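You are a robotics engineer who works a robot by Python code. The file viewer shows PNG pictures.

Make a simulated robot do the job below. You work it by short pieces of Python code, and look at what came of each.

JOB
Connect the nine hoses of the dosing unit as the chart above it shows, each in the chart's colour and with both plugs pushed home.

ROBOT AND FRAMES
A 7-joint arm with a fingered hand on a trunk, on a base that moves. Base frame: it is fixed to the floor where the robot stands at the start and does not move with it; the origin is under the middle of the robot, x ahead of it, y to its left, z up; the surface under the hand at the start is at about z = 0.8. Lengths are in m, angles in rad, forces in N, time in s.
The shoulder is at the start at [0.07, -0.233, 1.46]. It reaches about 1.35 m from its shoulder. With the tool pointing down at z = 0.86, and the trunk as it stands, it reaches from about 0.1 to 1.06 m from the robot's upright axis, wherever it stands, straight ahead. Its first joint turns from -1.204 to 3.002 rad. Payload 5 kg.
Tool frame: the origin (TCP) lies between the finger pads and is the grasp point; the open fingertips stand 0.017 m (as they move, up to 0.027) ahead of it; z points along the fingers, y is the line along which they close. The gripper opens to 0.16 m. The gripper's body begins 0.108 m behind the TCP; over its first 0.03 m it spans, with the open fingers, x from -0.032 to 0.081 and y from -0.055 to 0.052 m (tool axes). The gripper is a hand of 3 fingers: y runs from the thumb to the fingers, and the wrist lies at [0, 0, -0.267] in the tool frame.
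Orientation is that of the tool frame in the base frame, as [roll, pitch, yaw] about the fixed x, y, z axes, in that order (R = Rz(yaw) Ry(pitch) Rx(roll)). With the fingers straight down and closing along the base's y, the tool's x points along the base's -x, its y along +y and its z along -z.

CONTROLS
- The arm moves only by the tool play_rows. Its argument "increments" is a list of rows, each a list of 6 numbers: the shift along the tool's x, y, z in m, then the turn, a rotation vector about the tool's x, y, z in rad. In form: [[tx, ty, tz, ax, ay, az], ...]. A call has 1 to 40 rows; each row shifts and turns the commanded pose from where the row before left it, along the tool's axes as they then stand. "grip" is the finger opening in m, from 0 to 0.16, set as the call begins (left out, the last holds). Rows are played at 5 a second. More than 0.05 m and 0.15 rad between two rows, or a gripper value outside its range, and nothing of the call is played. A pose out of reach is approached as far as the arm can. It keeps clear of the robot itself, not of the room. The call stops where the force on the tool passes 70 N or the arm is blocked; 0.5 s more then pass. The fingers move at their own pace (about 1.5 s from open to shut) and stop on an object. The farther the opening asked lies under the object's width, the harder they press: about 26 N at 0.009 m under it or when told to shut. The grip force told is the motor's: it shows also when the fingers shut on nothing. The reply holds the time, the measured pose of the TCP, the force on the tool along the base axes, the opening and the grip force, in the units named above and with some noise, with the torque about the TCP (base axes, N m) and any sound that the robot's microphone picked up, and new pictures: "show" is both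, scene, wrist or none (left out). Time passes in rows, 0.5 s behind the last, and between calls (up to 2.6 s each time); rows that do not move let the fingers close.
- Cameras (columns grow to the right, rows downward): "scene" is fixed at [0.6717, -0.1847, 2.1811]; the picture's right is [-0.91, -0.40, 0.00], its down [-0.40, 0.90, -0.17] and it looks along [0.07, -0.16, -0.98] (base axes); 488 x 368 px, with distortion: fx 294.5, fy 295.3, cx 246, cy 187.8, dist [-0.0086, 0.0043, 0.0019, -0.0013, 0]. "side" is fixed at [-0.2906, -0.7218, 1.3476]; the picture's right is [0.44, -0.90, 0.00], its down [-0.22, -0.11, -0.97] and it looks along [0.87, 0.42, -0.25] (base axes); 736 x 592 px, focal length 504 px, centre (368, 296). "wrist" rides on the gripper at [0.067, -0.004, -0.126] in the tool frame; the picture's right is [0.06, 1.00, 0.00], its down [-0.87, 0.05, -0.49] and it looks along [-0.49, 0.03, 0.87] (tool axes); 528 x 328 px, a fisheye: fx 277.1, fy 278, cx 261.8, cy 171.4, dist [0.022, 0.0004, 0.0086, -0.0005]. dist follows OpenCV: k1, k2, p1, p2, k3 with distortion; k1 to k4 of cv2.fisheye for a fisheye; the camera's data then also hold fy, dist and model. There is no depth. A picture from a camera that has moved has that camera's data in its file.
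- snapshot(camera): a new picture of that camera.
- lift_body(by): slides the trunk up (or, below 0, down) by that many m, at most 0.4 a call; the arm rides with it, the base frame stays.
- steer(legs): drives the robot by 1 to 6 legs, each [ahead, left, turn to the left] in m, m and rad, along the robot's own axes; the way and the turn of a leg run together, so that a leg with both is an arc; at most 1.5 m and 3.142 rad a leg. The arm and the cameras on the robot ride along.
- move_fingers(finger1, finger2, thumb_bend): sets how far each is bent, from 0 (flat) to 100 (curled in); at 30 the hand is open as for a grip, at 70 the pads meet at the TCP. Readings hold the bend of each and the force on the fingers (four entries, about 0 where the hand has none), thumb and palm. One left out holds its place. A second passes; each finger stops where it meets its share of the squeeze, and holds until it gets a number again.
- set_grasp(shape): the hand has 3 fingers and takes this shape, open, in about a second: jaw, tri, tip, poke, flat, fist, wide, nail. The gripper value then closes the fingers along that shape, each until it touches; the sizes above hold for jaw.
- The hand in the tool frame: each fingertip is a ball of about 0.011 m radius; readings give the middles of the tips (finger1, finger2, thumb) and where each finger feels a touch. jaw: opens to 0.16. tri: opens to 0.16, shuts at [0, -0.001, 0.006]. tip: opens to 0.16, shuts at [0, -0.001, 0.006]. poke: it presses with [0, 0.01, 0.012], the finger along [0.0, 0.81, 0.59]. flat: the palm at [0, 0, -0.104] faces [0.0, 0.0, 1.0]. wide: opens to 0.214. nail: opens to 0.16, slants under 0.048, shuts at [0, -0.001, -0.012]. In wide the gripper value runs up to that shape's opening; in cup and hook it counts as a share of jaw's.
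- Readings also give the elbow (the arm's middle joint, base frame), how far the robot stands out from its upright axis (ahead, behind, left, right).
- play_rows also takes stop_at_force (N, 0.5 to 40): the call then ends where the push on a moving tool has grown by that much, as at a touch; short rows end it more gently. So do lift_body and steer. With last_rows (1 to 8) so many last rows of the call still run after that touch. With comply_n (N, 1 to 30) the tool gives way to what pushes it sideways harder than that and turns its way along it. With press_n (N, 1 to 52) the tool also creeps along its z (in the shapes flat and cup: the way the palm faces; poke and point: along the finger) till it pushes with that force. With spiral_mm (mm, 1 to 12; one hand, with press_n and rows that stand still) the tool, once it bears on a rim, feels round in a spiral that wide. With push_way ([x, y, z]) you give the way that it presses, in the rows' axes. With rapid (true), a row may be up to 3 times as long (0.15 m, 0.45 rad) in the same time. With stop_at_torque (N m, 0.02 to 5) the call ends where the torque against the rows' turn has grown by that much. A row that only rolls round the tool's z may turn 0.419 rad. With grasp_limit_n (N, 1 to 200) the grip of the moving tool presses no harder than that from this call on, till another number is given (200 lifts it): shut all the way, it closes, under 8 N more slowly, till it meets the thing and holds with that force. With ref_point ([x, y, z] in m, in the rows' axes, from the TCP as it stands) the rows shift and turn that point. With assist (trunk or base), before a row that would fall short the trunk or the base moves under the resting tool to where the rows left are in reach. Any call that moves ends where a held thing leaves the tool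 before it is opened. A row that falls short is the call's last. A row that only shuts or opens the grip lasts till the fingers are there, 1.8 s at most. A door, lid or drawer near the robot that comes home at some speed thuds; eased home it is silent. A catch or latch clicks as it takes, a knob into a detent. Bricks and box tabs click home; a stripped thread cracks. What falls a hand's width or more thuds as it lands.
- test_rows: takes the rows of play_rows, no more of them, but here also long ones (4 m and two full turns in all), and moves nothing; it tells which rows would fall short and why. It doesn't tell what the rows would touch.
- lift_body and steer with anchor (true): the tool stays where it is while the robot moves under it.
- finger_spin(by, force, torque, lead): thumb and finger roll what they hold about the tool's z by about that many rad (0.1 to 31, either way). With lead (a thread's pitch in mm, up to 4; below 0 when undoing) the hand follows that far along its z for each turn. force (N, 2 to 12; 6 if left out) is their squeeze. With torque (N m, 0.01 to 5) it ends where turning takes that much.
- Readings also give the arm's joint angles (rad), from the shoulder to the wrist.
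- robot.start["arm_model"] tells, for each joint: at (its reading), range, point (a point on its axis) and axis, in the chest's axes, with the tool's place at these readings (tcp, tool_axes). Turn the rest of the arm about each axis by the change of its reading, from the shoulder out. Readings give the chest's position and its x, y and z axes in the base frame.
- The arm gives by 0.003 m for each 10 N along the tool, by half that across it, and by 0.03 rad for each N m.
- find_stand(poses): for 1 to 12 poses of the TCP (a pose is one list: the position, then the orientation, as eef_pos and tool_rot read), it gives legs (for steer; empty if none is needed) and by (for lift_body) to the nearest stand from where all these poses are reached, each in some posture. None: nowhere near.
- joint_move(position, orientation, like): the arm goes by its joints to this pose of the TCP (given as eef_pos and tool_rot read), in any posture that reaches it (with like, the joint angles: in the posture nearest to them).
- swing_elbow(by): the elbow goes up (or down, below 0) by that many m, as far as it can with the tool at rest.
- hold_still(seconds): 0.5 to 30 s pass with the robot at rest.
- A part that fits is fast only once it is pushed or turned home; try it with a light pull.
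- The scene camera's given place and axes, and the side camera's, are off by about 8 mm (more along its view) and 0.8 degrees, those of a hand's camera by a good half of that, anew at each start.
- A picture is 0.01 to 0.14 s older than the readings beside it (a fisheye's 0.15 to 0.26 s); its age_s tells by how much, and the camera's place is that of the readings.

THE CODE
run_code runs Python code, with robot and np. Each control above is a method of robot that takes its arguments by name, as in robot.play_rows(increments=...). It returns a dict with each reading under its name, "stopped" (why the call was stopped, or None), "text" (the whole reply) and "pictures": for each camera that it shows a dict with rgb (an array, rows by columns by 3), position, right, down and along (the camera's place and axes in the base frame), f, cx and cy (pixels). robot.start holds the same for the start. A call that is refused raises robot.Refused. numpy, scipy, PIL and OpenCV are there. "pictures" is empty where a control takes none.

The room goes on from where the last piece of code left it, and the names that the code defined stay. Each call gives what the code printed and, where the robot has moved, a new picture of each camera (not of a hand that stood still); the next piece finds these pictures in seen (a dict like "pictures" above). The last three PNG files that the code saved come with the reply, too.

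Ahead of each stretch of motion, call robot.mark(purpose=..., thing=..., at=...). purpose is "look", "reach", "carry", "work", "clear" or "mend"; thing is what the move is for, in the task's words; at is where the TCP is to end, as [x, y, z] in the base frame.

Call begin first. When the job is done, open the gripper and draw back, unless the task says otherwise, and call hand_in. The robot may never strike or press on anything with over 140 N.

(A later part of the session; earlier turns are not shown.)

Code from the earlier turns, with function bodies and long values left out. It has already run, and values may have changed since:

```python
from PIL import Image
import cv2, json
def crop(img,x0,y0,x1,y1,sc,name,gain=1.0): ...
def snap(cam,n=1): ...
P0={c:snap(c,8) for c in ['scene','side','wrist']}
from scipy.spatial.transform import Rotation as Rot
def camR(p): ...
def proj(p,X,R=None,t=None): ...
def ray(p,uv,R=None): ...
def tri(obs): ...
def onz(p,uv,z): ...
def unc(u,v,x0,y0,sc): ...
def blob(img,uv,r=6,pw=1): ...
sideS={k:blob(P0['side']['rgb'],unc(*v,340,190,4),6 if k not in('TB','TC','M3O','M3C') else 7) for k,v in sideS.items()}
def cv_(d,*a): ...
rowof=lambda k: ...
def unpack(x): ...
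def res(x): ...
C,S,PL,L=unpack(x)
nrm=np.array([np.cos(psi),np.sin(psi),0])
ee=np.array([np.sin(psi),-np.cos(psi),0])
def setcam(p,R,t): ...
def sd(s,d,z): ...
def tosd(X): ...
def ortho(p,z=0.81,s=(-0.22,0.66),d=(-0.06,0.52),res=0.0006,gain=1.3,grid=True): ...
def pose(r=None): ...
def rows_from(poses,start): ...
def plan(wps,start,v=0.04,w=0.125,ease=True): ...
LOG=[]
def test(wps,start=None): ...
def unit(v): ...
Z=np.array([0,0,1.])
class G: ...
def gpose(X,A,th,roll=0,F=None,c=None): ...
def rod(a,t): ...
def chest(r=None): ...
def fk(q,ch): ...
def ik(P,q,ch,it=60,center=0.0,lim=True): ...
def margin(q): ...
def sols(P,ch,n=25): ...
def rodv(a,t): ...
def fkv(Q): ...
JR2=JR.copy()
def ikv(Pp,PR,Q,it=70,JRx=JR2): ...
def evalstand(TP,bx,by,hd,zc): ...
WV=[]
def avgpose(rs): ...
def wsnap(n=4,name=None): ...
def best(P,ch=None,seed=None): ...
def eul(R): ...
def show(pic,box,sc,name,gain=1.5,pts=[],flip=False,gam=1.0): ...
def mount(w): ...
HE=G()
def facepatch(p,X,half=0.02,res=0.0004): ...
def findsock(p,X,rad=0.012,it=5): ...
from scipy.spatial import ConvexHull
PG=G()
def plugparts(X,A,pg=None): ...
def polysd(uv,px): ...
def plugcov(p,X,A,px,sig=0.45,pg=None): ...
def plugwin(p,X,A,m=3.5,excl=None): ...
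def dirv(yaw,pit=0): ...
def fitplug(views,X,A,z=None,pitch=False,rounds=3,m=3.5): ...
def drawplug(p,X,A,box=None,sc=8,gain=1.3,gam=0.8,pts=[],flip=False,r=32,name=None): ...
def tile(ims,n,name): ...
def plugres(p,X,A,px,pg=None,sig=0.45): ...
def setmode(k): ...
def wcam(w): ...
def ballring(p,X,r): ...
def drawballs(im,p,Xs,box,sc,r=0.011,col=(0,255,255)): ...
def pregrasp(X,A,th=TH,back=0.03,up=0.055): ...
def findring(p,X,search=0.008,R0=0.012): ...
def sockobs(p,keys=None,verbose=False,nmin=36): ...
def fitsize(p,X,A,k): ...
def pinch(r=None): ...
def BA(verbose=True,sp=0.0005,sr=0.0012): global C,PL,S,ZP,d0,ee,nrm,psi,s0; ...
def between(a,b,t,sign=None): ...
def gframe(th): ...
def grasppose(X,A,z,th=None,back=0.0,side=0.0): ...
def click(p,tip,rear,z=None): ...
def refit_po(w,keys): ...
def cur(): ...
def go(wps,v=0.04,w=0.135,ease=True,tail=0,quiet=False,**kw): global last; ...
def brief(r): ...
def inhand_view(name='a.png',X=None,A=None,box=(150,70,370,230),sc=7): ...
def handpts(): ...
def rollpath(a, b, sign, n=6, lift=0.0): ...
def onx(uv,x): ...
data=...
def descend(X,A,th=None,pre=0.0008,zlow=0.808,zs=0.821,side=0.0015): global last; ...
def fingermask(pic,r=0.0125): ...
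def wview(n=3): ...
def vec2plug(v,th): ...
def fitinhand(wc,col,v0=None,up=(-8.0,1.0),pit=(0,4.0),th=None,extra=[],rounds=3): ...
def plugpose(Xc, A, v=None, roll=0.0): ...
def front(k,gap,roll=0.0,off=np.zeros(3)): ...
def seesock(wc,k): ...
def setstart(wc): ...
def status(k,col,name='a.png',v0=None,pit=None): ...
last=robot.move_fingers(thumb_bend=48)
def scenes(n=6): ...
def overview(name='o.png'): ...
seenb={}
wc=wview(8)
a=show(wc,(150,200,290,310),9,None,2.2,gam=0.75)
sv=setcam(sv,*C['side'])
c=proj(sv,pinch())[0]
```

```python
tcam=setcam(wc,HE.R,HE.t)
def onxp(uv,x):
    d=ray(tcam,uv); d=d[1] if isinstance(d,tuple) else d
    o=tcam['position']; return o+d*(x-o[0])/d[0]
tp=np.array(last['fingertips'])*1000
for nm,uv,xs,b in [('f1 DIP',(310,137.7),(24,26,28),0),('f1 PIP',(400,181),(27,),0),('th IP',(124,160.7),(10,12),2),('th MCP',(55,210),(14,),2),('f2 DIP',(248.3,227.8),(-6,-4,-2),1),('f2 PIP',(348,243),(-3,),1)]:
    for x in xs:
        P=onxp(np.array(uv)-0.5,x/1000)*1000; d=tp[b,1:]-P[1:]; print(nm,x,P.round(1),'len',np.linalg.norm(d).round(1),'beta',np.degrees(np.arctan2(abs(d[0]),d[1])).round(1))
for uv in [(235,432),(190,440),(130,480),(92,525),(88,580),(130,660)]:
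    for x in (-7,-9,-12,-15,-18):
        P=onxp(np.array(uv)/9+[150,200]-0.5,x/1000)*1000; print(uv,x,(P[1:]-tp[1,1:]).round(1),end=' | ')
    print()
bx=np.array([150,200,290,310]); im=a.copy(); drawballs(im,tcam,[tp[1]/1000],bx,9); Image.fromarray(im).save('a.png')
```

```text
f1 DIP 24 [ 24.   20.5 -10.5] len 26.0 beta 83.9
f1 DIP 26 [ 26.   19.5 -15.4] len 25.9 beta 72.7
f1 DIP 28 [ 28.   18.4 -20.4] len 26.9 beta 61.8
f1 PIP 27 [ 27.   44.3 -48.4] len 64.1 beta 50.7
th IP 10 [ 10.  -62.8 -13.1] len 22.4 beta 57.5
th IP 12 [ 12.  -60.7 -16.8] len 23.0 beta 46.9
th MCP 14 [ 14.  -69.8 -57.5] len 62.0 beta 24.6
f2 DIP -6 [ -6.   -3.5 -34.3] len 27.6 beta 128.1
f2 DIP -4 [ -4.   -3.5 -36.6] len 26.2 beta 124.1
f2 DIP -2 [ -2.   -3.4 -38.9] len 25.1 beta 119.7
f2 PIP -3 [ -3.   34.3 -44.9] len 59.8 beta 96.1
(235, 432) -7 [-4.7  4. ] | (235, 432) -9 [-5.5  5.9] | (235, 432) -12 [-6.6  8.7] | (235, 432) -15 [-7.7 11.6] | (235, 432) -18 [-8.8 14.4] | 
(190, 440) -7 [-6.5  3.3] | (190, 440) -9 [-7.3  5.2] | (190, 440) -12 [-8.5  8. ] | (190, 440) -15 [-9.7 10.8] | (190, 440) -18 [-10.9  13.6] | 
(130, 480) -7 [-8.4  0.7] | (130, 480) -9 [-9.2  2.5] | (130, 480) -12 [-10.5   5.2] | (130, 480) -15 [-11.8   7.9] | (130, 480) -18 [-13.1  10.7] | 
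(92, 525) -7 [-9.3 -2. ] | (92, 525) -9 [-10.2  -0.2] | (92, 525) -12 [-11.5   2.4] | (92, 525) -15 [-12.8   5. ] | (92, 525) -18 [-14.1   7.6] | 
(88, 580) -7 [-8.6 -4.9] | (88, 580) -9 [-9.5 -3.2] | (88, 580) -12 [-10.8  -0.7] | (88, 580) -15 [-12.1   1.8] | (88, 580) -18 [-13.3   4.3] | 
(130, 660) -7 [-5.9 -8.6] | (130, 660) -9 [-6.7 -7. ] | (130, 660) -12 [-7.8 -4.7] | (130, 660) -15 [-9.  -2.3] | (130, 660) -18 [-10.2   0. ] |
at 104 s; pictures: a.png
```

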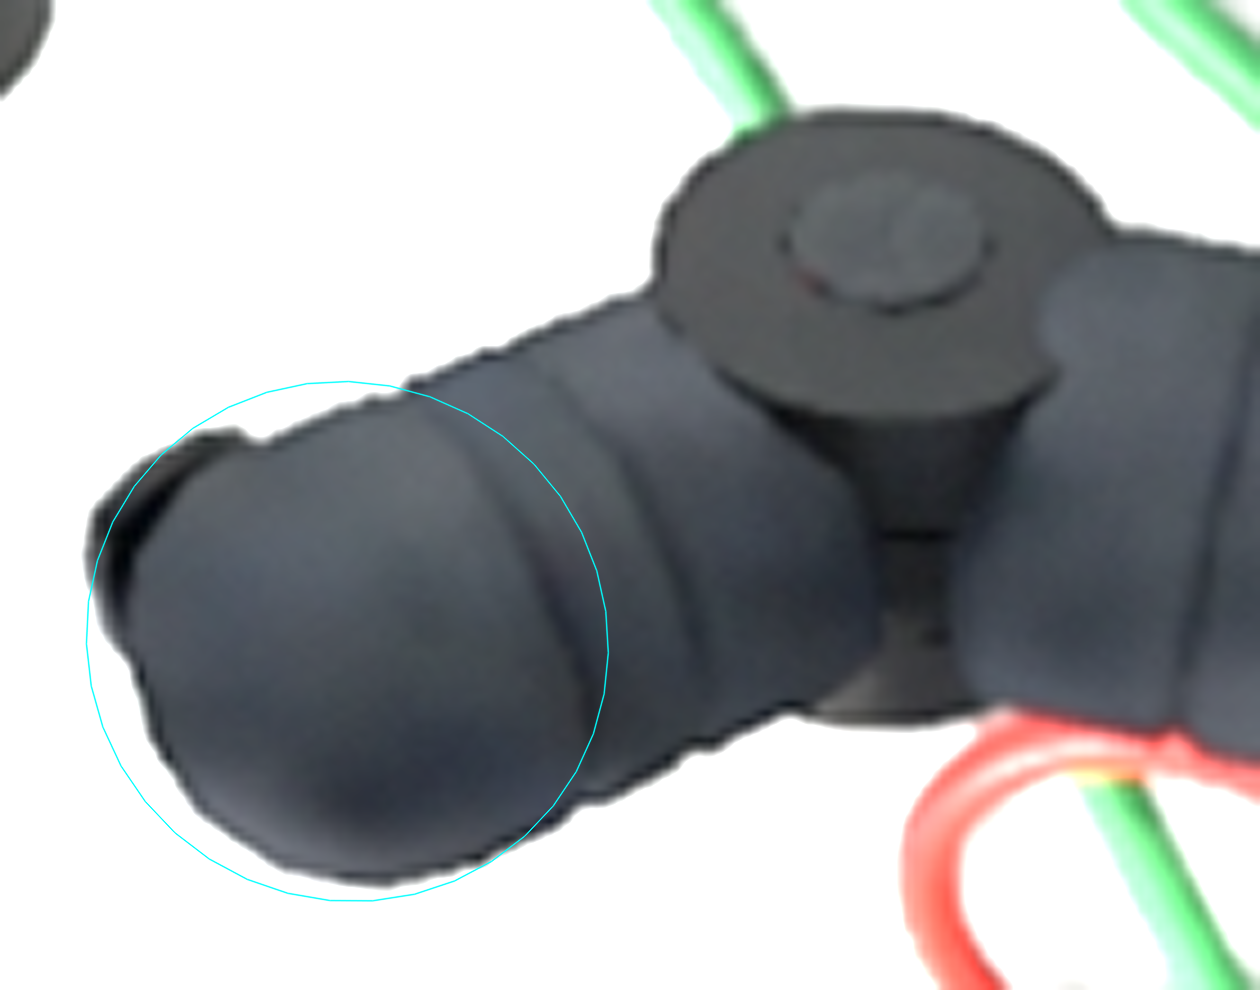

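```python
for r in LOG:
    if r['time'] in (95.4,99.3,100.8,37.7): print(r['text'],'\n',[k for k in r.keys()],'\n')
print(vars(PG))
print(data if len(str(data))<1500 else str(data)[:1500])
```

```text
time: 37.7
eef_pos: [0.6627, -0.4711, 0.8256]
tool_rot: [2.821, 0.676, 1.98]
wrist_force: [0.0, -0.4, 1.2]
moment: [-0.01, 0.02, 0.01]
opening: 0.0286
finger_force: 0.0
shape: fingers
bend: [69.0, 100.0, 39.0]
finger forces: [0.1, 0.0, 0.1, 0.0, 0.6, 0.0]
fingertips: [[0.0142, 0.0121, 0.006], [-0.0155, -0.0252, -0.0533], [0.0004, -0.028, 0.0056]]
touch: [-, -, [0.0064, -0.0261, 0.0191]]
joint angles: [0.611, 1.196, -1.314, 1.67, -0.272, -0.909, 0.939]
elbow: [0.1633, -0.5518, 1.3484]
joints allow a turn about the tool's z of: [4.538, -4.538]
trunk travel left (down, up): [-0.929, 0.011]
robot x, y, heading: [-0.0509, 0.1935, 0.0]
stands out: [0.744, 0.28, 0.28, 0.837]
chest position: [-0.0449, 0.1817, 1.5379]
chest axes: [[1.0, -0.0004, -0.0029], [0.0004, 1.0, 0.006], [0.0029, -0.006, 1.0]]
stopped in row 6: the force on the tool changed by as much as was asked; the commanded pose now lies on the row's line, as far along as the tool got 
 ['stopped', 'text', 'time', 'eef_pos', 'tool_rot', 'wrist_force', 'moment', 'opening', 'finger_force', 'shape', 'bend', 'finger forces', 'fingertips', 'touch', 'joint angles', 'elbow', "joints allow a turn about the tool's z of", 'trunk travel left (down, up)', 'robot x, y, heading', 'stands out', 'chest position', 'chest axes', 'stopped in row 6', 'pictures'] 

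time: 95.4
eef_pos: [0.7606, -0.2381, 0.8271]
tool_rot: [-2.838, -0.394, -0.267]
wrist_force: [-0.6, 0.3, -0.3]
mean force: [-0.47, -0.02, -0.3]
moment: [0.0, -0.03, 0.0]
opening: 0.0173
finger_force: 8.5
shape: fingers
bend: [77.0, 100.0, 55.0]
finger forces: [8.5, 0.1, 0.0, 0.1, 8.3, 0.1]
fingertips: [[0.0152, -0.0047, -0.0048], [-0.015, -0.0252, -0.0513], [-0.0005, -0.0325, -0.0017]]
touch: [[0.0087, -0.0104, 0.0046], -, [0.0019, -0.0251, 0.0023]]
joint angles: [1.325, 0.972, -2.107, 1.562, -0.333, -0.197, -2.442]
elbow: [0.3492, -0.4879, 1.4385]
joints allow a turn about the tool's z of: [6.283, -0.698]
trunk travel left (down, up): [-0.932, 0.008]
robot x, y, heading: [-0.0509, 0.1935, 0.0]
stands out: [0.839, 0.28, 0.28, 0.781]
chest position: [-0.0438, 0.1829, 1.5413]
chest axes: [[1.0, -0.0004, -0.0041], [0.0004, 1.0, 0.0054], [0.0041, -0.0054, 1.0]] 
 ['stopped', 'text', 'time', 'eef_pos', 'tool_rot', 'wrist_force', 'mean force', 'moment', 'opening', 'finger_force', 'shape', 'bend', 'finger forces', 'fingertips', 'touch', 'joint angles', 'elbow', "joints allow a turn about the tool's z of", 'trunk travel left (down, up)', 'robot x, y, heading', 'stands out', 'chest position', 'chest axes', 'pictures'] 

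time: 99.3
eef_pos: [0.8142, -0.2072, 0.8825]
tool_rot: [-2.871, -0.331, -0.967]
wrist_force: [-1.3, -1.0, 0.9]
moment: [-0.01, 0.0, 0.02]
opening: 0.0173
finger_force: 9.2
shape: fingers
bend: [77.0, 100.0, 55.0]
finger forces: [9.0, 0.0, 0.0, 0.1, 8.5, 0.0]
fingertips: [[0.0152, -0.0047, -0.0048], [-0.015, -0.0252, -0.0513], [-0.0005, -0.0325, -0.0017]]
touch: [[0.0087, -0.0106, 0.005], -, [0.0032, -0.0254, 0.0023]]
joint angles: [1.337, 0.833, -1.918, 1.553, -0.782, -0.494, -1.597]
elbow: [0.41, -0.436, 1.4372]
joints allow a turn about the tool's z of: [6.283, -1.571]
trunk travel left (down, up): [-0.932, 0.008]
robot x, y, heading: [-0.0509, 0.1935, 0.0]
stands out: [0.917, 0.28, 0.28, 0.727]
chest position: [-0.0424, 0.1831, 1.5407]
chest axes: [[1.0, -0.0003, -0.0045], [0.0003, 1.0, 0.0048], [0.0045, -0.0048, 1.0]] 
 ['stopped', 'text', 'time', 'eef_pos', 'tool_rot', 'wrist_force', 'moment', 'opening', 'finger_force', 'shape', 'bend', 'finger forces', 'fingertips', 'touch', 'joint angles', 'elbow', "joints allow a turn about the tool's z of", 'trunk travel left (down, up)', 'robot x, y, heading', 'stands out', 'chest position', 'chest axes', 'pictures'] 

time: 100.8
eef_pos: [0.8206, -0.2097, 0.8839]
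tool_rot: [-2.871, -0.331, -0.967]
wrist_force: [1.0, -0.1, -0.1]
moment: [-0.02, 0.03, 0.01]
opening: 0.0109
finger_force: 0.0
shape: fingers
bend: [78.0, 100.0, 58.0]
finger forces: [0.1, 0.0, 0.0, 0.1, 0.1, 0.1]
fingertips: [[0.015, -0.0053, -0.0077], [-0.015, -0.0252, -0.0513], [-0.0001, -0.027, -0.0039]]
joint angles: [1.339, 0.827, -1.915, 1.534, -0.78, -0.483, -1.606]
elbow: [0.4118, -0.4318, 1.4368]
joints allow a turn about the tool's z of: [6.283, -1.571]
trunk travel left (down, up): [-0.933, 0.007]
robot x, y, heading: [-0.0509, 0.1935, 0.0]
stands out: [0.923, 0.28, 0.28, 0.725]
chest position: [-0.0423, 0.1832, 1.5407]
chest axes: [[1.0, -0.0003, -0.0046], [0.0003, 1.0, 0.0048], [0.0046, -0.0048, 1.0]]
stopped in row 5: the held thing left the tool; the commanded pose is now the measured one 
 ['stopped', 'text', 'time', 'eef_pos', 'tool_rot', 'wrist_force', 'moment', 'opening', 'finger_force', 'shape', 'bend', 'finger forces', 'fingertips', 'joint angles', 'elbow', "joints allow a turn about the tool's z of", 'trunk travel left (down, up)', 'robot x, y, heading', 'stands out', 'chest position', 'chest axes', 'stopped in row 5', 'pictures'] 

{'Lb': 0.0248, 'rb': 0.0075, 'Lp': 0.0142, 'rp': 0.0037, 'Lr': 0.0105, 'rr': (0.0052, 0.0037)}
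[('t48', (124.1, 158.4), [0, -0.0441, -0.0012], 0), ('t50', (129.5, 159), [0, -0.0402, -0.0028], 0), ('t62', (171.5, 159.8), [0, -0.0178, -0.0041], 0), ('t68', (193.5, 160), [0, -0.0067, -0.0037], 0), ('t62jaw', (172, 160), [0, -0.0283, 0.0048], 0), ('f78', (311.4, 135.9), [0.015, -0.0057, -0.0058], 0.015), ('f65', (356, 135.5), [0.015, 0.0207, 0.0063], 0.015), ('f2_100', (247.6, 226.6), [-0.015, -0.025, -0.052], -0.015)]
at 104 s; pictures: none, as the robot has not moved
```

```python
sv=setcam(snap('side',12),*C['side'])
c0=proj(sv,sd(0.2,0.25,0.805))[0]; print(c0)
show(sv,(c0[0]-95,c0[1]-50,c0[0]+95,c0[1]+45),7,'a.png',1.05,gam=1.0)
def npose(P,A,lean=0.0,roll=0.0):
    # TCP at P, camera behind; A horizontal heading; lean>0 tips the wrist back, roll>0 tips the wrist to the right
    A=unit([A[0],A[1],0]); U=np.cross(Z,A); R=np.array([-A,U,-Z]).T
    R=Rot.from_rotvec(A*roll).as_matrix()@Rot.from_rotvec(-U*lean).as_matrix()@R
    return (np.array(P,float),R)
P=npose(sd(0,0,0),nrm,0.2,0.3); print((-P[1][:,2])@nrm,(-P[1][:,2])@ee)
print(JR2.round(2))
for k in ['WASH','SURF','KIT','TA','TB','TC','M1H','M2C','M3O','W1','W2','W3']:
    for roll in (0,0.45,0.9):
        P=npose(S[k]-nrm*0.03,nrm,0.09,roll); q,m,el=best(P); q2,m2,el2=best(P,seed=np.r_[last['joint angles'][:6],1.0])
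        print(k,roll,np.round(q,2),round(m,2),'|',np.round(q2,2),round(m2,2),tosd(el2).round(2))
```

```text
[366.6917 440.3852]
-0.19866933079506127 0.2896294776255156
[[-1.15  2.97]
 [-0.4   2.57]
 [-2.57  2.57]
 [ 0.03  2.51]
 [-1.47  1.47]
 [-1.6   1.6 ]
 [-3.    3.  ]]
WASH 0 [ 1.35  0.52 -1.84  1.11 -1.09 -0.08  0.98] 0.37 | [ 1.35  0.52 -1.84  1.11 -1.09 -0.08  0.98] 0.37 [0.22 0.3  1.42]
WASH 0.45 [ 1.12  0.75 -1.49  1.22 -0.85  0.03  0.78] 0.61 | [ 1.13  0.75 -1.51  1.22 -0.85  0.04  0.79] 0.62 [0.35 0.35 1.36]
WASH 0.9 [ 0.89  0.81 -1.26  1.16 -0.61  0.38  0.64] 0.86 | [ 0.94  0.82 -1.39  1.17 -0.52  0.41  0.71] 0.94 [0.4  0.39 1.31]
SURF 0 [ 1.33  0.68 -1.82  1.21 -1.08 -0.11  0.91] 0.38 | [ 1.33  0.68 -1.82  1.21 -1.08 -0.11  0.91] 0.38 [0.3  0.31 1.42]
SURF 0.45 [ 1.09  0.87 -1.48  1.26 -0.85  0.09  0.71] 0.62 | [ 1.1   0.87 -1.5   1.26 -0.84  0.09  0.71] 0.63 [0.41 0.37 1.37]
SURF 0.9 [ 0.86  0.91 -1.26  1.15 -0.61  0.48  0.6 ] 0.85 | [ 0.92  0.93 -1.39  1.17 -0.52  0.51  0.67] 0.94 [0.45 0.41 1.33]
KIT 0 [ 1.3   0.82 -1.77  1.25 -1.07 -0.12  0.81] 0.39 | [ 1.3   0.82 -1.78  1.25 -1.07 -0.12  0.81] 0.39 [0.38 0.34 1.43]
KIT 0.45 [ 1.07  0.98 -1.47  1.25 -0.85  0.16  0.62] 0.62 | [ 1.08  0.98 -1.49  1.25 -0.84  0.17  0.63] 0.63 [0.47 0.4  1.38]
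KIT 0.9 [ 0.85  0.99 -1.28  1.11 -0.63  0.6   0.53] 0.83 | [ 0.91  1.01 -1.4   1.12 -0.54  0.63  0.61] 0.93 [0.49 0.43 1.34]
TA 0 [ 1.45  0.07  2.09  1.23  1.   -0.03  2.16] 0.47 | [ 1.22  1.04 -1.68  1.22 -1.05 -0.07  0.55] 0.42 [0.49 0.4  1.43]
TA 0.45 [ 1.04  1.13 -1.49  1.12 -0.86  0.36  0.41] 0.6 | [ 1.05  1.13 -1.51  1.12 -0.86  0.37  0.42] 0.61 [0.53 0.44 1.41]
TA 0.9 [ 0.88  1.07 -1.37  0.84 -0.75  0.9   0.31] 0.7 | [ 0.92  1.09 -1.5   0.88 -0.61  0.93  0.43] 0.67 [0.52 0.45 1.37]
TB 0 [ 1.18  1.12 -1.64  1.14 -1.03 -0.02  0.4 ] 0.43 | [ 1.18  1.12 -1.64  1.14 -1.03 -0.02  0.4 ] 0.43 [0.52 0.43 1.43]
TB 0.45 [ 1.05  1.16 -1.54  0.96 -0.89  0.5   0.28] 0.58 | [ 1.06  1.16 -1.56  0.97 -0.88  0.5   0.28] 0.59 [0.54 0.45 1.41]
TB 0.9 [ 0.97  1.05 -1.65  0.62 -0.62  1.17  0.34] 0.43 | [ 0.98  1.07 -1.7   0.66 -0.5   1.17  0.45] 0.43 [0.51 0.44 1.37]
TC 0 [ 1.14  1.16 -1.61  1.   -1.02  0.06  0.25] 0.44 | [ 1.14  1.16 -1.61  1.01 -1.02  0.06  0.25] 0.45 [0.54 0.45 1.43]
TC 0.45 [ 1.1   1.13 -1.67  0.72 -0.91  0.69  0.13] 0.56 | [ 1.1   1.13 -1.68  0.72 -0.91  0.69  0.14] 0.56 [0.53 0.44 1.41]
TC 0.9 [ 0.85  0.9  -1.8   0.14 -0.    1.55  0.83] 0.05 | [ 0.85  0.9  -1.8   0.14 -0.    1.55  0.83] 0.05 [0.45 0.43 1.29]
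M1H 0 [ 1.6   0.71 -1.99  1.38 -1.14  0.02  1.06] 0.32 | [ 1.6   0.71 -1.99  1.38 -1.14  0.02  1.06] 0.32 [0.32 0.3  1.54]
M1H 0.45 [ 1.42  0.95 -1.74  1.45 -0.86  0.16  0.91] 0.6 | [ 1.33  0.95 -1.6   1.44 -0.93  0.12  0.87] 0.53 [0.44 0.36 1.46]
M1H 0.9 [ 1.01  1.04 -1.29  1.39 -0.67  0.42  0.76] 0.8 | [ 1.06  1.04 -1.38  1.39 -0.62  0.44  0.79] 0.85 [0.5  0.42 1.39]
M2C 0 [ 1.57  1.01 -1.92  1.42 -1.16 -0.02  0.8 ] 0.3 | [ 1.57  1.01 -1.92  1.42 -1.16 -0.02  0.8 ] 0.3 [0.47 0.37 1.53]
M2C 0.45 [ 1.3   1.17 -1.59  1.38 -0.96  0.27  0.63] 0.5 | [ 1.3   1.17 -1.59  1.38 -0.96  0.27  0.63] 0.51 [0.54 0.44 1.47]
M2C 0.9 [ 0.99  1.21 -1.33  1.26 -0.72  0.68  0.58] 0.74 | [ 1.04  1.22 -1.4   1.26 -0.68  0.7   0.61] 0.79 [0.57 0.47 1.43]
M3O 0 [ 1.5   1.21 -1.82  1.29 -1.18  0.02  0.47] 0.29 | [ 1.5   1.21 -1.82  1.29 -1.18  0.02  0.47] 0.29 [0.56 0.44 1.52]
M3O 0.45 [ 1.32  1.28 -1.66  1.14 -1.03  0.48  0.32] 0.44 | [ 1.33  1.28 -1.66  1.14 -1.03  0.48  0.32] 0.44 [0.59 0.48 1.49]
M3O 0.9 [ 1.15  1.23 -1.6   0.87 -0.88  1.04  0.26] 0.56 | [ 1.16  1.23 -1.62  0.88 -0.85  1.05  0.28] 0.55 [0.57 0.47 1.45]
W1 0 [ 1.89  0.7  -2.17  1.48 -1.17  0.19  1.14] 0.3 | [ 1.87  0.71 -2.13  1.47 -1.19  0.18  1.13] 0.27 [0.32 0.32 1.65]
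W1 0.45 [ 1.66  0.98 -1.81  1.54 -0.98  0.24  1.01] 0.48 | [ 1.61  0.99 -1.74  1.54 -1.02  0.22  0.99] 0.45 [0.46 0.36 1.55]
W1 0.9 [ 1.23  1.12 -1.35  1.53 -0.75  0.43  0.91] 0.72 | [ 1.25  1.13 -1.4   1.53 -0.73  0.43  0.92] 0.74 [0.52 0.42 1.46]
W2 0 [ 1.9   0.94 -2.14  1.52 -1.23  0.14  0.94] 0.24 | [ 1.89  0.94 -2.12  1.52 -1.24  0.13  0.93] 0.23 [0.44 0.37 1.64]
W2 0.45 [ 1.7   1.17 -1.85  1.51 -1.03  0.32  0.81] 0.44 | [ 1.63  1.17 -1.75  1.51 -1.07  0.3   0.79] 0.39 [0.54 0.43 1.55]
W2 0.9 [ 1.23  1.28 -1.39  1.44 -0.8   0.62  0.75] 0.67 | [ 1.26  1.28 -1.42  1.45 -0.79  0.62  0.76] 0.68 [0.58 0.48 1.49]
W3 0 [ 1.94  1.13 -2.16  1.46 -1.27  0.12  0.69] 0.2 | [ 1.9   1.14 -2.09  1.46 -1.29  0.1   0.68] 0.17 [0.53 0.43 1.61]
W3 0.45 [ 1.78  1.29 -1.96  1.38 -1.1   0.44  0.56] 0.37 | [ 1.66  1.3  -1.79  1.37 -1.15  0.41  0.54] 0.31 [0.59 0.48 1.55]
W3 0.9 [ 1.32  1.35 -1.52  1.24 -0.93  0.83  0.51] 0.54 | [ 1.33  1.35 -1.53  1.25 -0.92  0.83  0.51] 0.54 [0.61 0.5  1.51]
at 104 s; pictures: a.png
```

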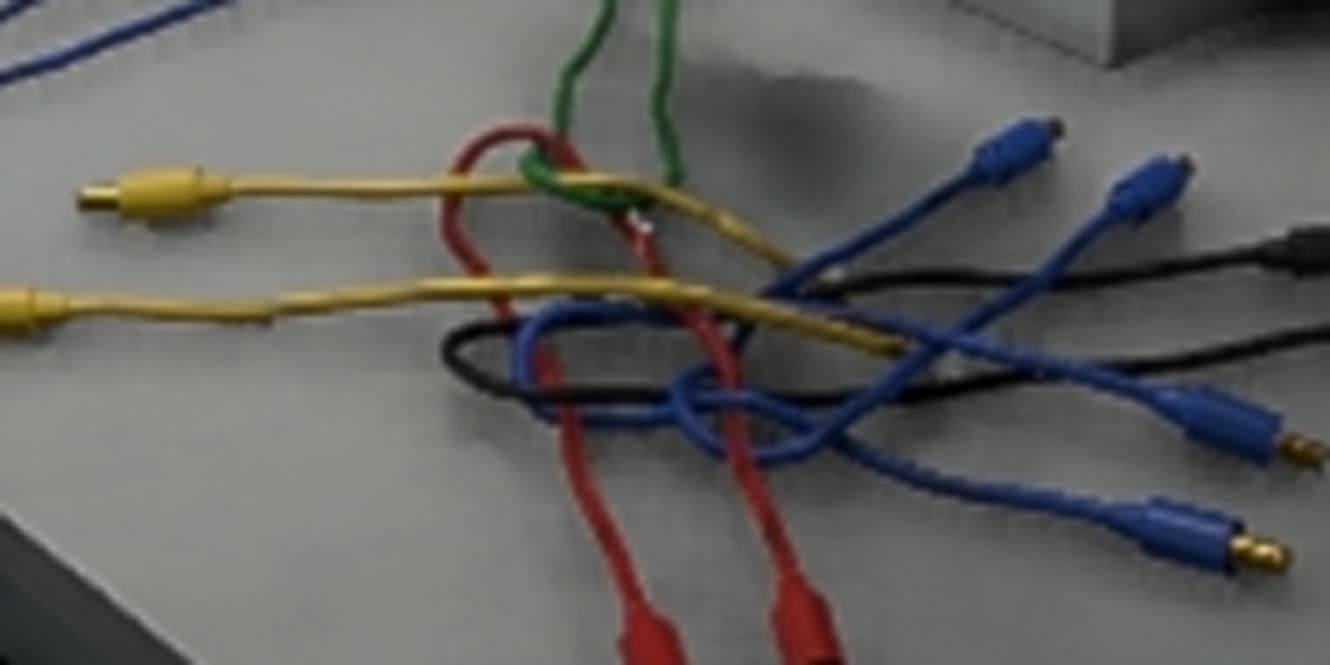

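```python
print(type(sideS),type(P0), [ (w['name'],tosd(w['position']).round(2)) for w in WV])
s0_=setcam(sideS if isinstance(sideS,dict) else P0['side'],*C['side'])
a=show(s0_,(c0[0]-95,c0[1]-45,c0[0]+95,c0[1]+35),7,None,1.05)
b=show(sv,(c0[0]-95,c0[1]-45,c0[0]+95,c0[1]+35),7,None,1.05)
Image.fromarray(np.vstack([a,b])).save('a.png')
show(sv,(c0[0],c0[1]-25,c0[0]+55,c0[1]+20),20,'b.png',1.3)
```

```text
<class 'dict'> <class 'dict'> [('start', array([0.14, 0.35, 1.47])), ('v1', array([-0.02,  0.47,  1.55])), ('v2', array([0.23, 0.36, 1.08])), ('v2b', array([0.23, 0.36, 1.08])), ('f', array([0.23, 0.36, 1.08])), ('Ka2pre', array([0.27, 0.25, 0.93])), ('Ka2pre2', array([0.27, 0.25, 0.93])), ('Ka2pre3', array([0.27, 0.25, 0.93])), ('f2', array([0.27, 0.25, 0.93])), ('v3', array([0.27, 0.25, 0.93])), ('Ka2at', array([0.27, 0.21, 0.88])), ('Ka2g', array([0.26, 0.21, 0.88])), ('f3', array([0.26, 0.23, 0.92])), ('Ka1pre', array([0.26, 0.17, 0.99])), ('G2pre', array([0.05, 0.23, 0.98])), ('G1pre', array([0.13, 0.1 , 1.  ]))]
Traceback (most recent call last):
  File "code75", line 3, in <module>
    a=show(s0_,(c0[0]-95,c0[1]-45,c0[0]+95,c0[1]+35),7,None,1.05)
  File "code17", line 7, in show
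    c=cv2.resize(pic['rgb'][y0:y1,x0:x1].astype(np.float32),None,fx=sc,fy=sc,interpolation=cv2.INTER_CUBIC)
                 ~~~^^^^^^^
KeyError: 'rgb'
at 104 s; pictures: none, as the robot has not moved
```

```python
print(P0.keys(), robot.start['pictures'].keys())
s0_=setcam(P0['side'],*C['side'])
a=show(s0_,(c0[0]-95,c0[1]-45,c0[0]+95,c0[1]+35),7,None,1.05)
b=show(sv,(c0[0]-95,c0[1]-45,c0[0]+95,c0[1]+35),7,None,1.05)
Image.fromarray(np.vstack([a,b])).save('a.png')
show(sv,(c0[0],c0[1]-25,c0[0]+55,c0[1]+20),20,'b.png',1.3)
w_=[w for w in WV if w['name']=='v2'][0]; show(w_,(0,0,528,328),2.5,'c.png',1.1);
```

```text
dict_keys(['scene', 'side', 'wrist']) dict_keys(['scene', 'wrist', 'side'])
at 104 s; pictures: a.png, b.png, c.png
```

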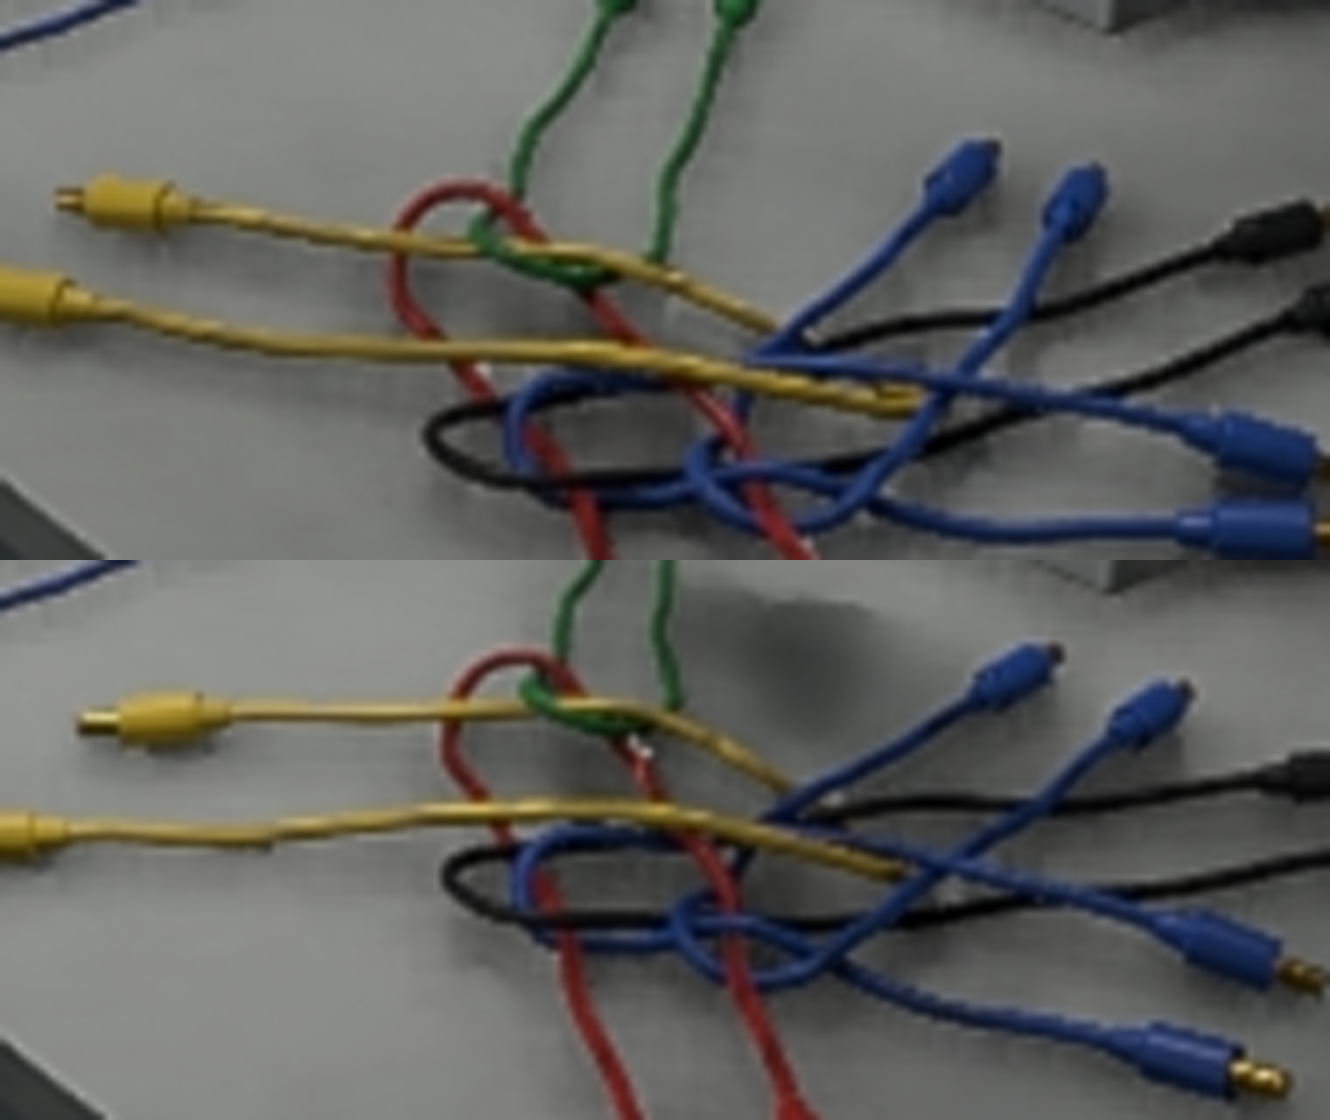

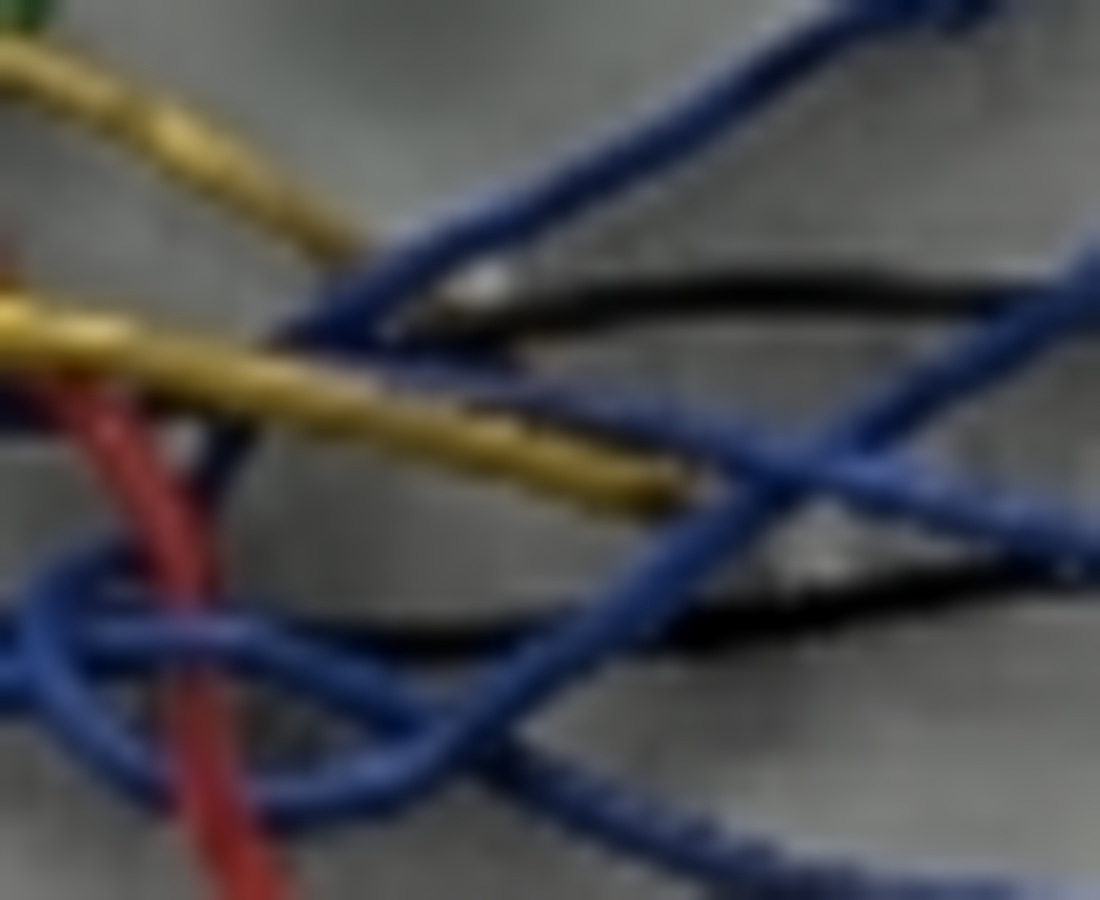

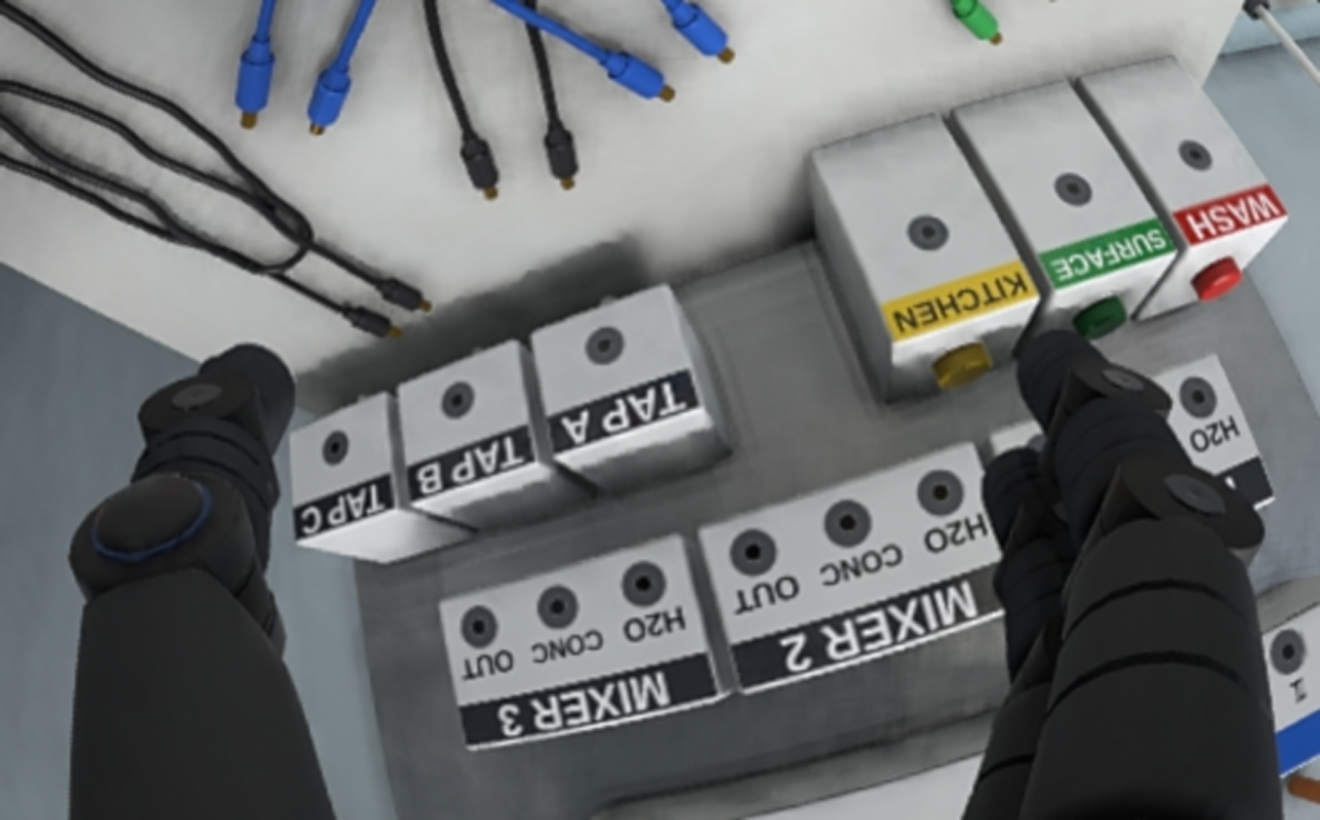

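```python
scv=setcam(snap('scene',12),*C['scene'])
setmode('Y')
X0=sd(0.017,0.314,ZP); A0=unit(sd(-0.68,0.73,0)-sd(0,0,0))
r_=fitplug([sv,scv],X0,A0,z=ZP); print(tosd(r_[0]),np.degrees(np.arctan2(-r_[1]@ee,r_[1]@nrm)),r_[2])
tile([drawplug(sv,r_[0],r_[1],r=20,sc=12),drawplug(scv,r_[0],r_[1],r=20,sc=12)],2,'a.png')
XY1,AY1=r_[:2]
N=G(); N.b=0.012
def npick(X,A,z,roll=0.0,side=0.0,b=None,lean=0.0):
    A=unit([A[0],A[1],0]); P=X-A*(N.b if b is None else b)+np.cross(Z,A)*side; return npose([P[0],P[1],z],A,lean,roll)
pre=npick(XY1,AY1,0.855); mid=between(pose(),pre,0.5); mid=(mid[0]+Z*0.02,mid[1])
test([mid,pre]); print(best(pre,seed=last['joint angles']))
```

```text
[0.0166 0.3082 0.8085] 142.79824256913096 0.35068233249732583
every row is in reach
fingertips at the last pose, as now bent (base frame): [[0.593, -0.124, 0.863], [0.594, -0.088, 0.908], [0.618, -0.091, 0.857]]
(array([ 1.2581,  0.8565, -1.8702,  1.8106, -1.0888, -0.3223, -1.2127]), np.float64(0.3772575601423518), array([ 0.393 , -0.4463,  1.4096]))
at 104 s; pictures: scene, wrist, side, a.png
```

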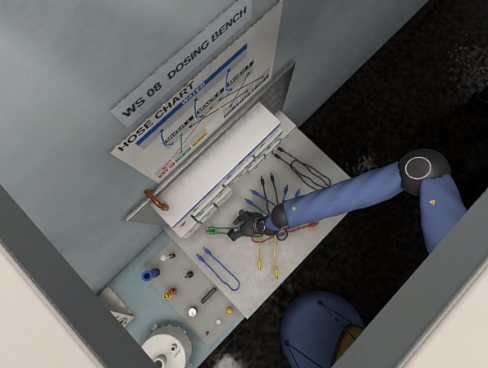

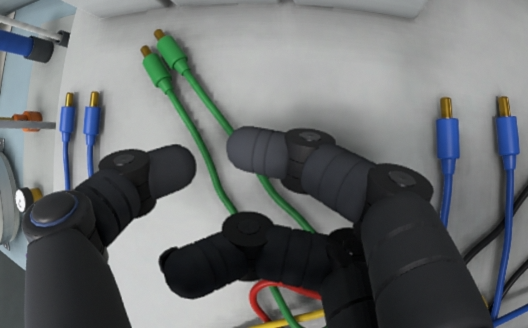

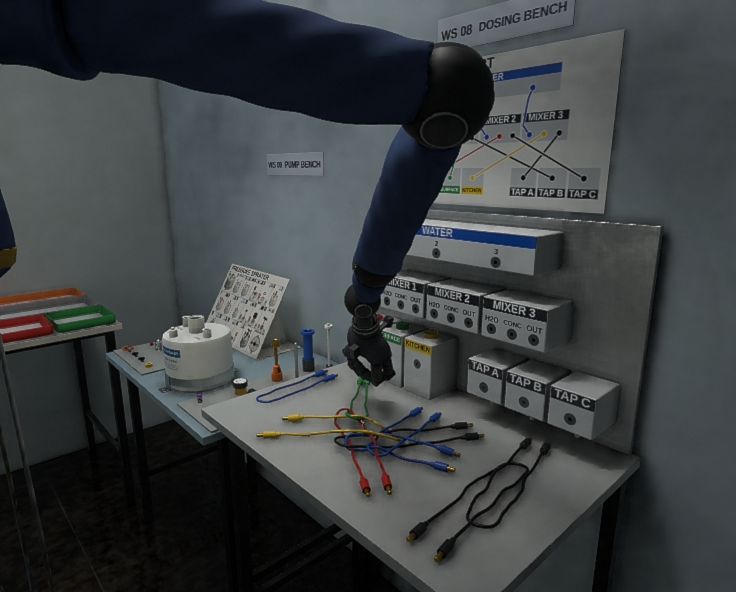

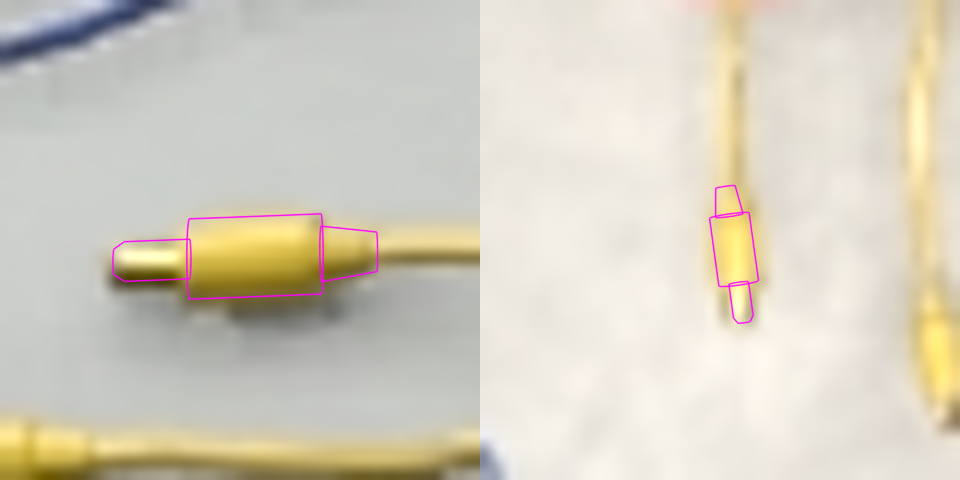

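```python
def hd(deg): a=np.radians(deg); return nrm*np.cos(a)-ee*np.sin(a)   # heading, degrees left of "into the panel"
def hdeg(A): return np.degrees(np.arctan2(-A@ee,A@nrm))
AY1=hd(137)
pre=npick(XY1,AY1,0.85)
robot.mark(purpose='reach',thing='first plug of the yellow hose',at=[float(v) for v in npick(XY1,AY1,0.805)[0]])
last=robot.set_grasp(shape='nail'); LOG.append(last)
mid=between(pose(),pre,0.55); mid=(mid[0]+Z*0.025,mid[1])
go([mid,pre],v=0.035,tail=3,grip=0.026)
print(last['text'])
wc=wview(); show(wc,(0,0,528,328),2,'a.png',1.2,gam=0.8);
```

```text
t 107.5 pinch sd [0.0142 0.2803 0.855 ] F(s,in,z) [ 0.1 -0.1 -0.1] ff [0.0, 0.0, 0.0] bend [69.0, 69.0, 54.0] q [ 1.3   0.84 -1.94  1.83 -1.05 -0.32 -1.09]
time: 107.5
eef_pos: [0.5799, -0.1152, 0.8507]
tool_rot: [-3.14, 0.001, -1.121]
wrist_force: [-0.1, -0.5, 0.6]
mean force: [-0.19, -0.08, -0.07]
moment: [-0.03, 0.01, 0.01]
opening: 0.0271
finger_force: 0.0
shape: nail
bend: [69.0, 69.0, 54.0]
finger forces: [0.0, 0.0, 0.1, 0.1, 0.0, 0.1]
fingertips: [[0.0146, 0.0238, -0.0126], [-0.0146, 0.024, -0.0119], [-0.0003, -0.0261, -0.0128]]
joint angles: [1.304, 0.845, -1.944, 1.827, -1.049, -0.318, -1.086]
elbow: [0.4002, -0.4367, 1.4232]
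joints allow a turn about the tool's z of: [4.189, -2.094]
trunk travel left (down, up): [-0.933, 0.007]
robot x, y, heading: [-0.0509, 0.1935, 0.0]
stands out: [0.729, 0.28, 0.28, 0.732]
chest position: [-0.044, 0.1849, 1.5419]
chest axes: [[1.0, -0.0003, -0.0042], [0.0003, 1.0, 0.0046], [0.0042, -0.0046, 1.0]]
at 108 s; pictures: scene, wrist, side, a.png
```

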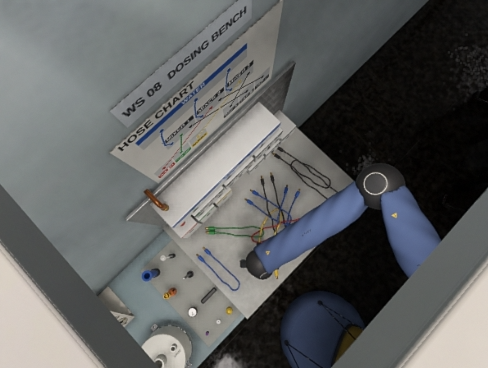

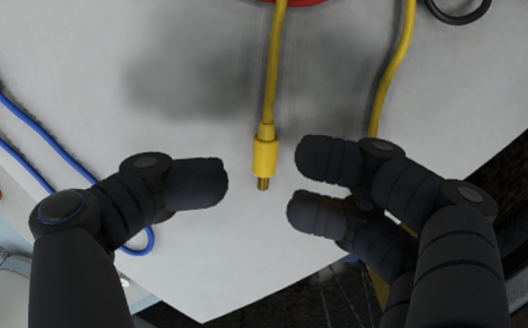

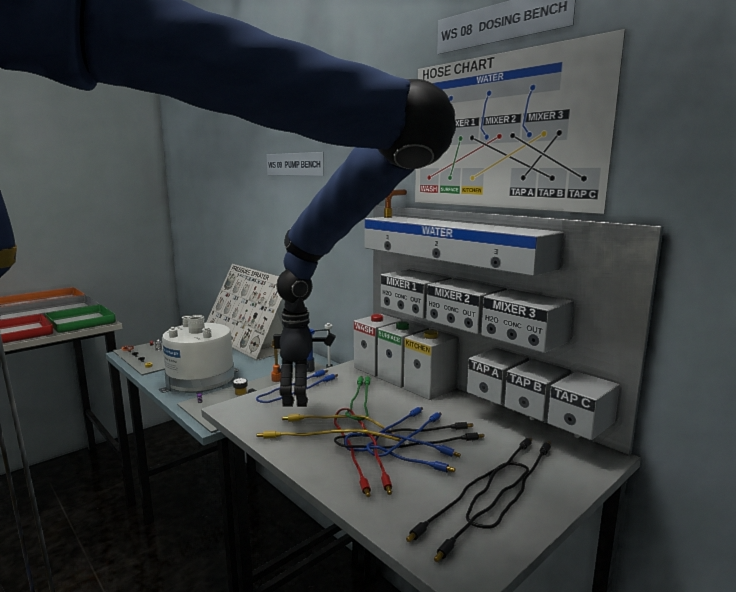

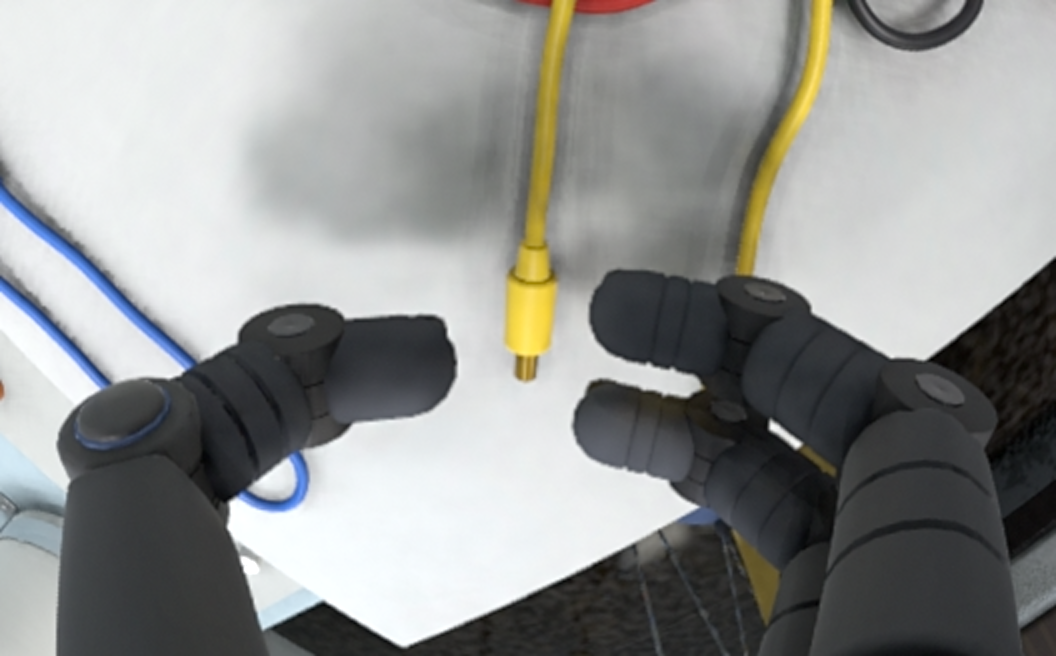

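```python
tcam=setcam(wc,HE.R,HE.t); tp=np.array(last['fingertips'])*1000
for nm,uv,xs,b in [('f1 DIP',(382,146),(26,),0),('f1 PIP',(469,195),(27,),0),('f2 DIP',(364,206),(-4,),1),('th IP',(145,162.5),(11,12),2)]:
    for x in xs:
        P=onxp(np.array(uv)-0.5,x/1000)*1000; d=tp[b,1:]-P[1:]; print(nm,x,P.round(1),'len',np.linalg.norm(d).round(1),'beta',np.degrees(np.arctan2(abs(d[0]),d[1])).round(1))
def fingermask(pic,r=0.0115):
    pt,Rt=pic['tool']; H_,W_=pic['rgb'].shape[:2]; m=np.zeros((H_,W_),np.uint8); tp=pic['tips']+[0,0.0008,0]
    Ls=[([t,t+[0,0.026,-0.004],np.array([t[0],0.062,-0.05])],0.0108) for t in tp[:2]]+[([tp[2],tp[2]+[0,-0.022,-0.006],np.array([0,-0.07,-0.058])],0.0122)]
    for L,rr in Ls:
        for i,(a,b) in enumerate(zip(L,L[1:])):
            uv=np.vstack([proj(pic,ballring(pic,pt+Rt@v,rr+0.002*(i+k))) for k,v in enumerate((a,b))]); cv2.fillConvexPoly(m,np.round(uv[ConvexHull(uv).vertices]).astype(np.int32),1)
    return m>0
wc=wview(); setmode('Y')
X0,A0=click(wc,(263,189),(267,124)); 
r_=fitplug([wc],X0,A0,z=ZP); print(tosd(r_[0]),hdeg(r_[1]),r_[2])
r2=fitplug([wc,sv],r_[0],r_[1],z=None,pitch=True); print(tosd(r2[0]),hdeg(r2[1]),np.degrees(r2[1][2]),r2[2])
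im=drawplug(wc,r_[0],r_[1],box=(190,100,350,250),sc=7); drawballs(im,tcam,wc['tips'],np.array([190,100]),7); Image.fromarray(im).save('a.png')
```

```text
f1 DIP 26 [ 26.   50.2 -18.3] len 27.0 beta 77.8
f1 PIP 27 [ 27.   69.5 -55.5] len 62.7 beta 46.8
f2 DIP -4 [ -4.   49.1 -19.4] len 26.2 beta 73.4
th IP 11 [ 11.  -50.8 -15.7] len 24.8 beta 83.2
th IP 12 [ 12.  -49.9 -17.5] len 24.3 beta 78.7
[0.0176 0.3131 0.8085] 137.21166934182887 0.6416591389106439
[0.018  0.3126 0.8101] 137.3784810120858 -6.508887484103444 0.5862011692165436
at 108 s; pictures: a.png
```

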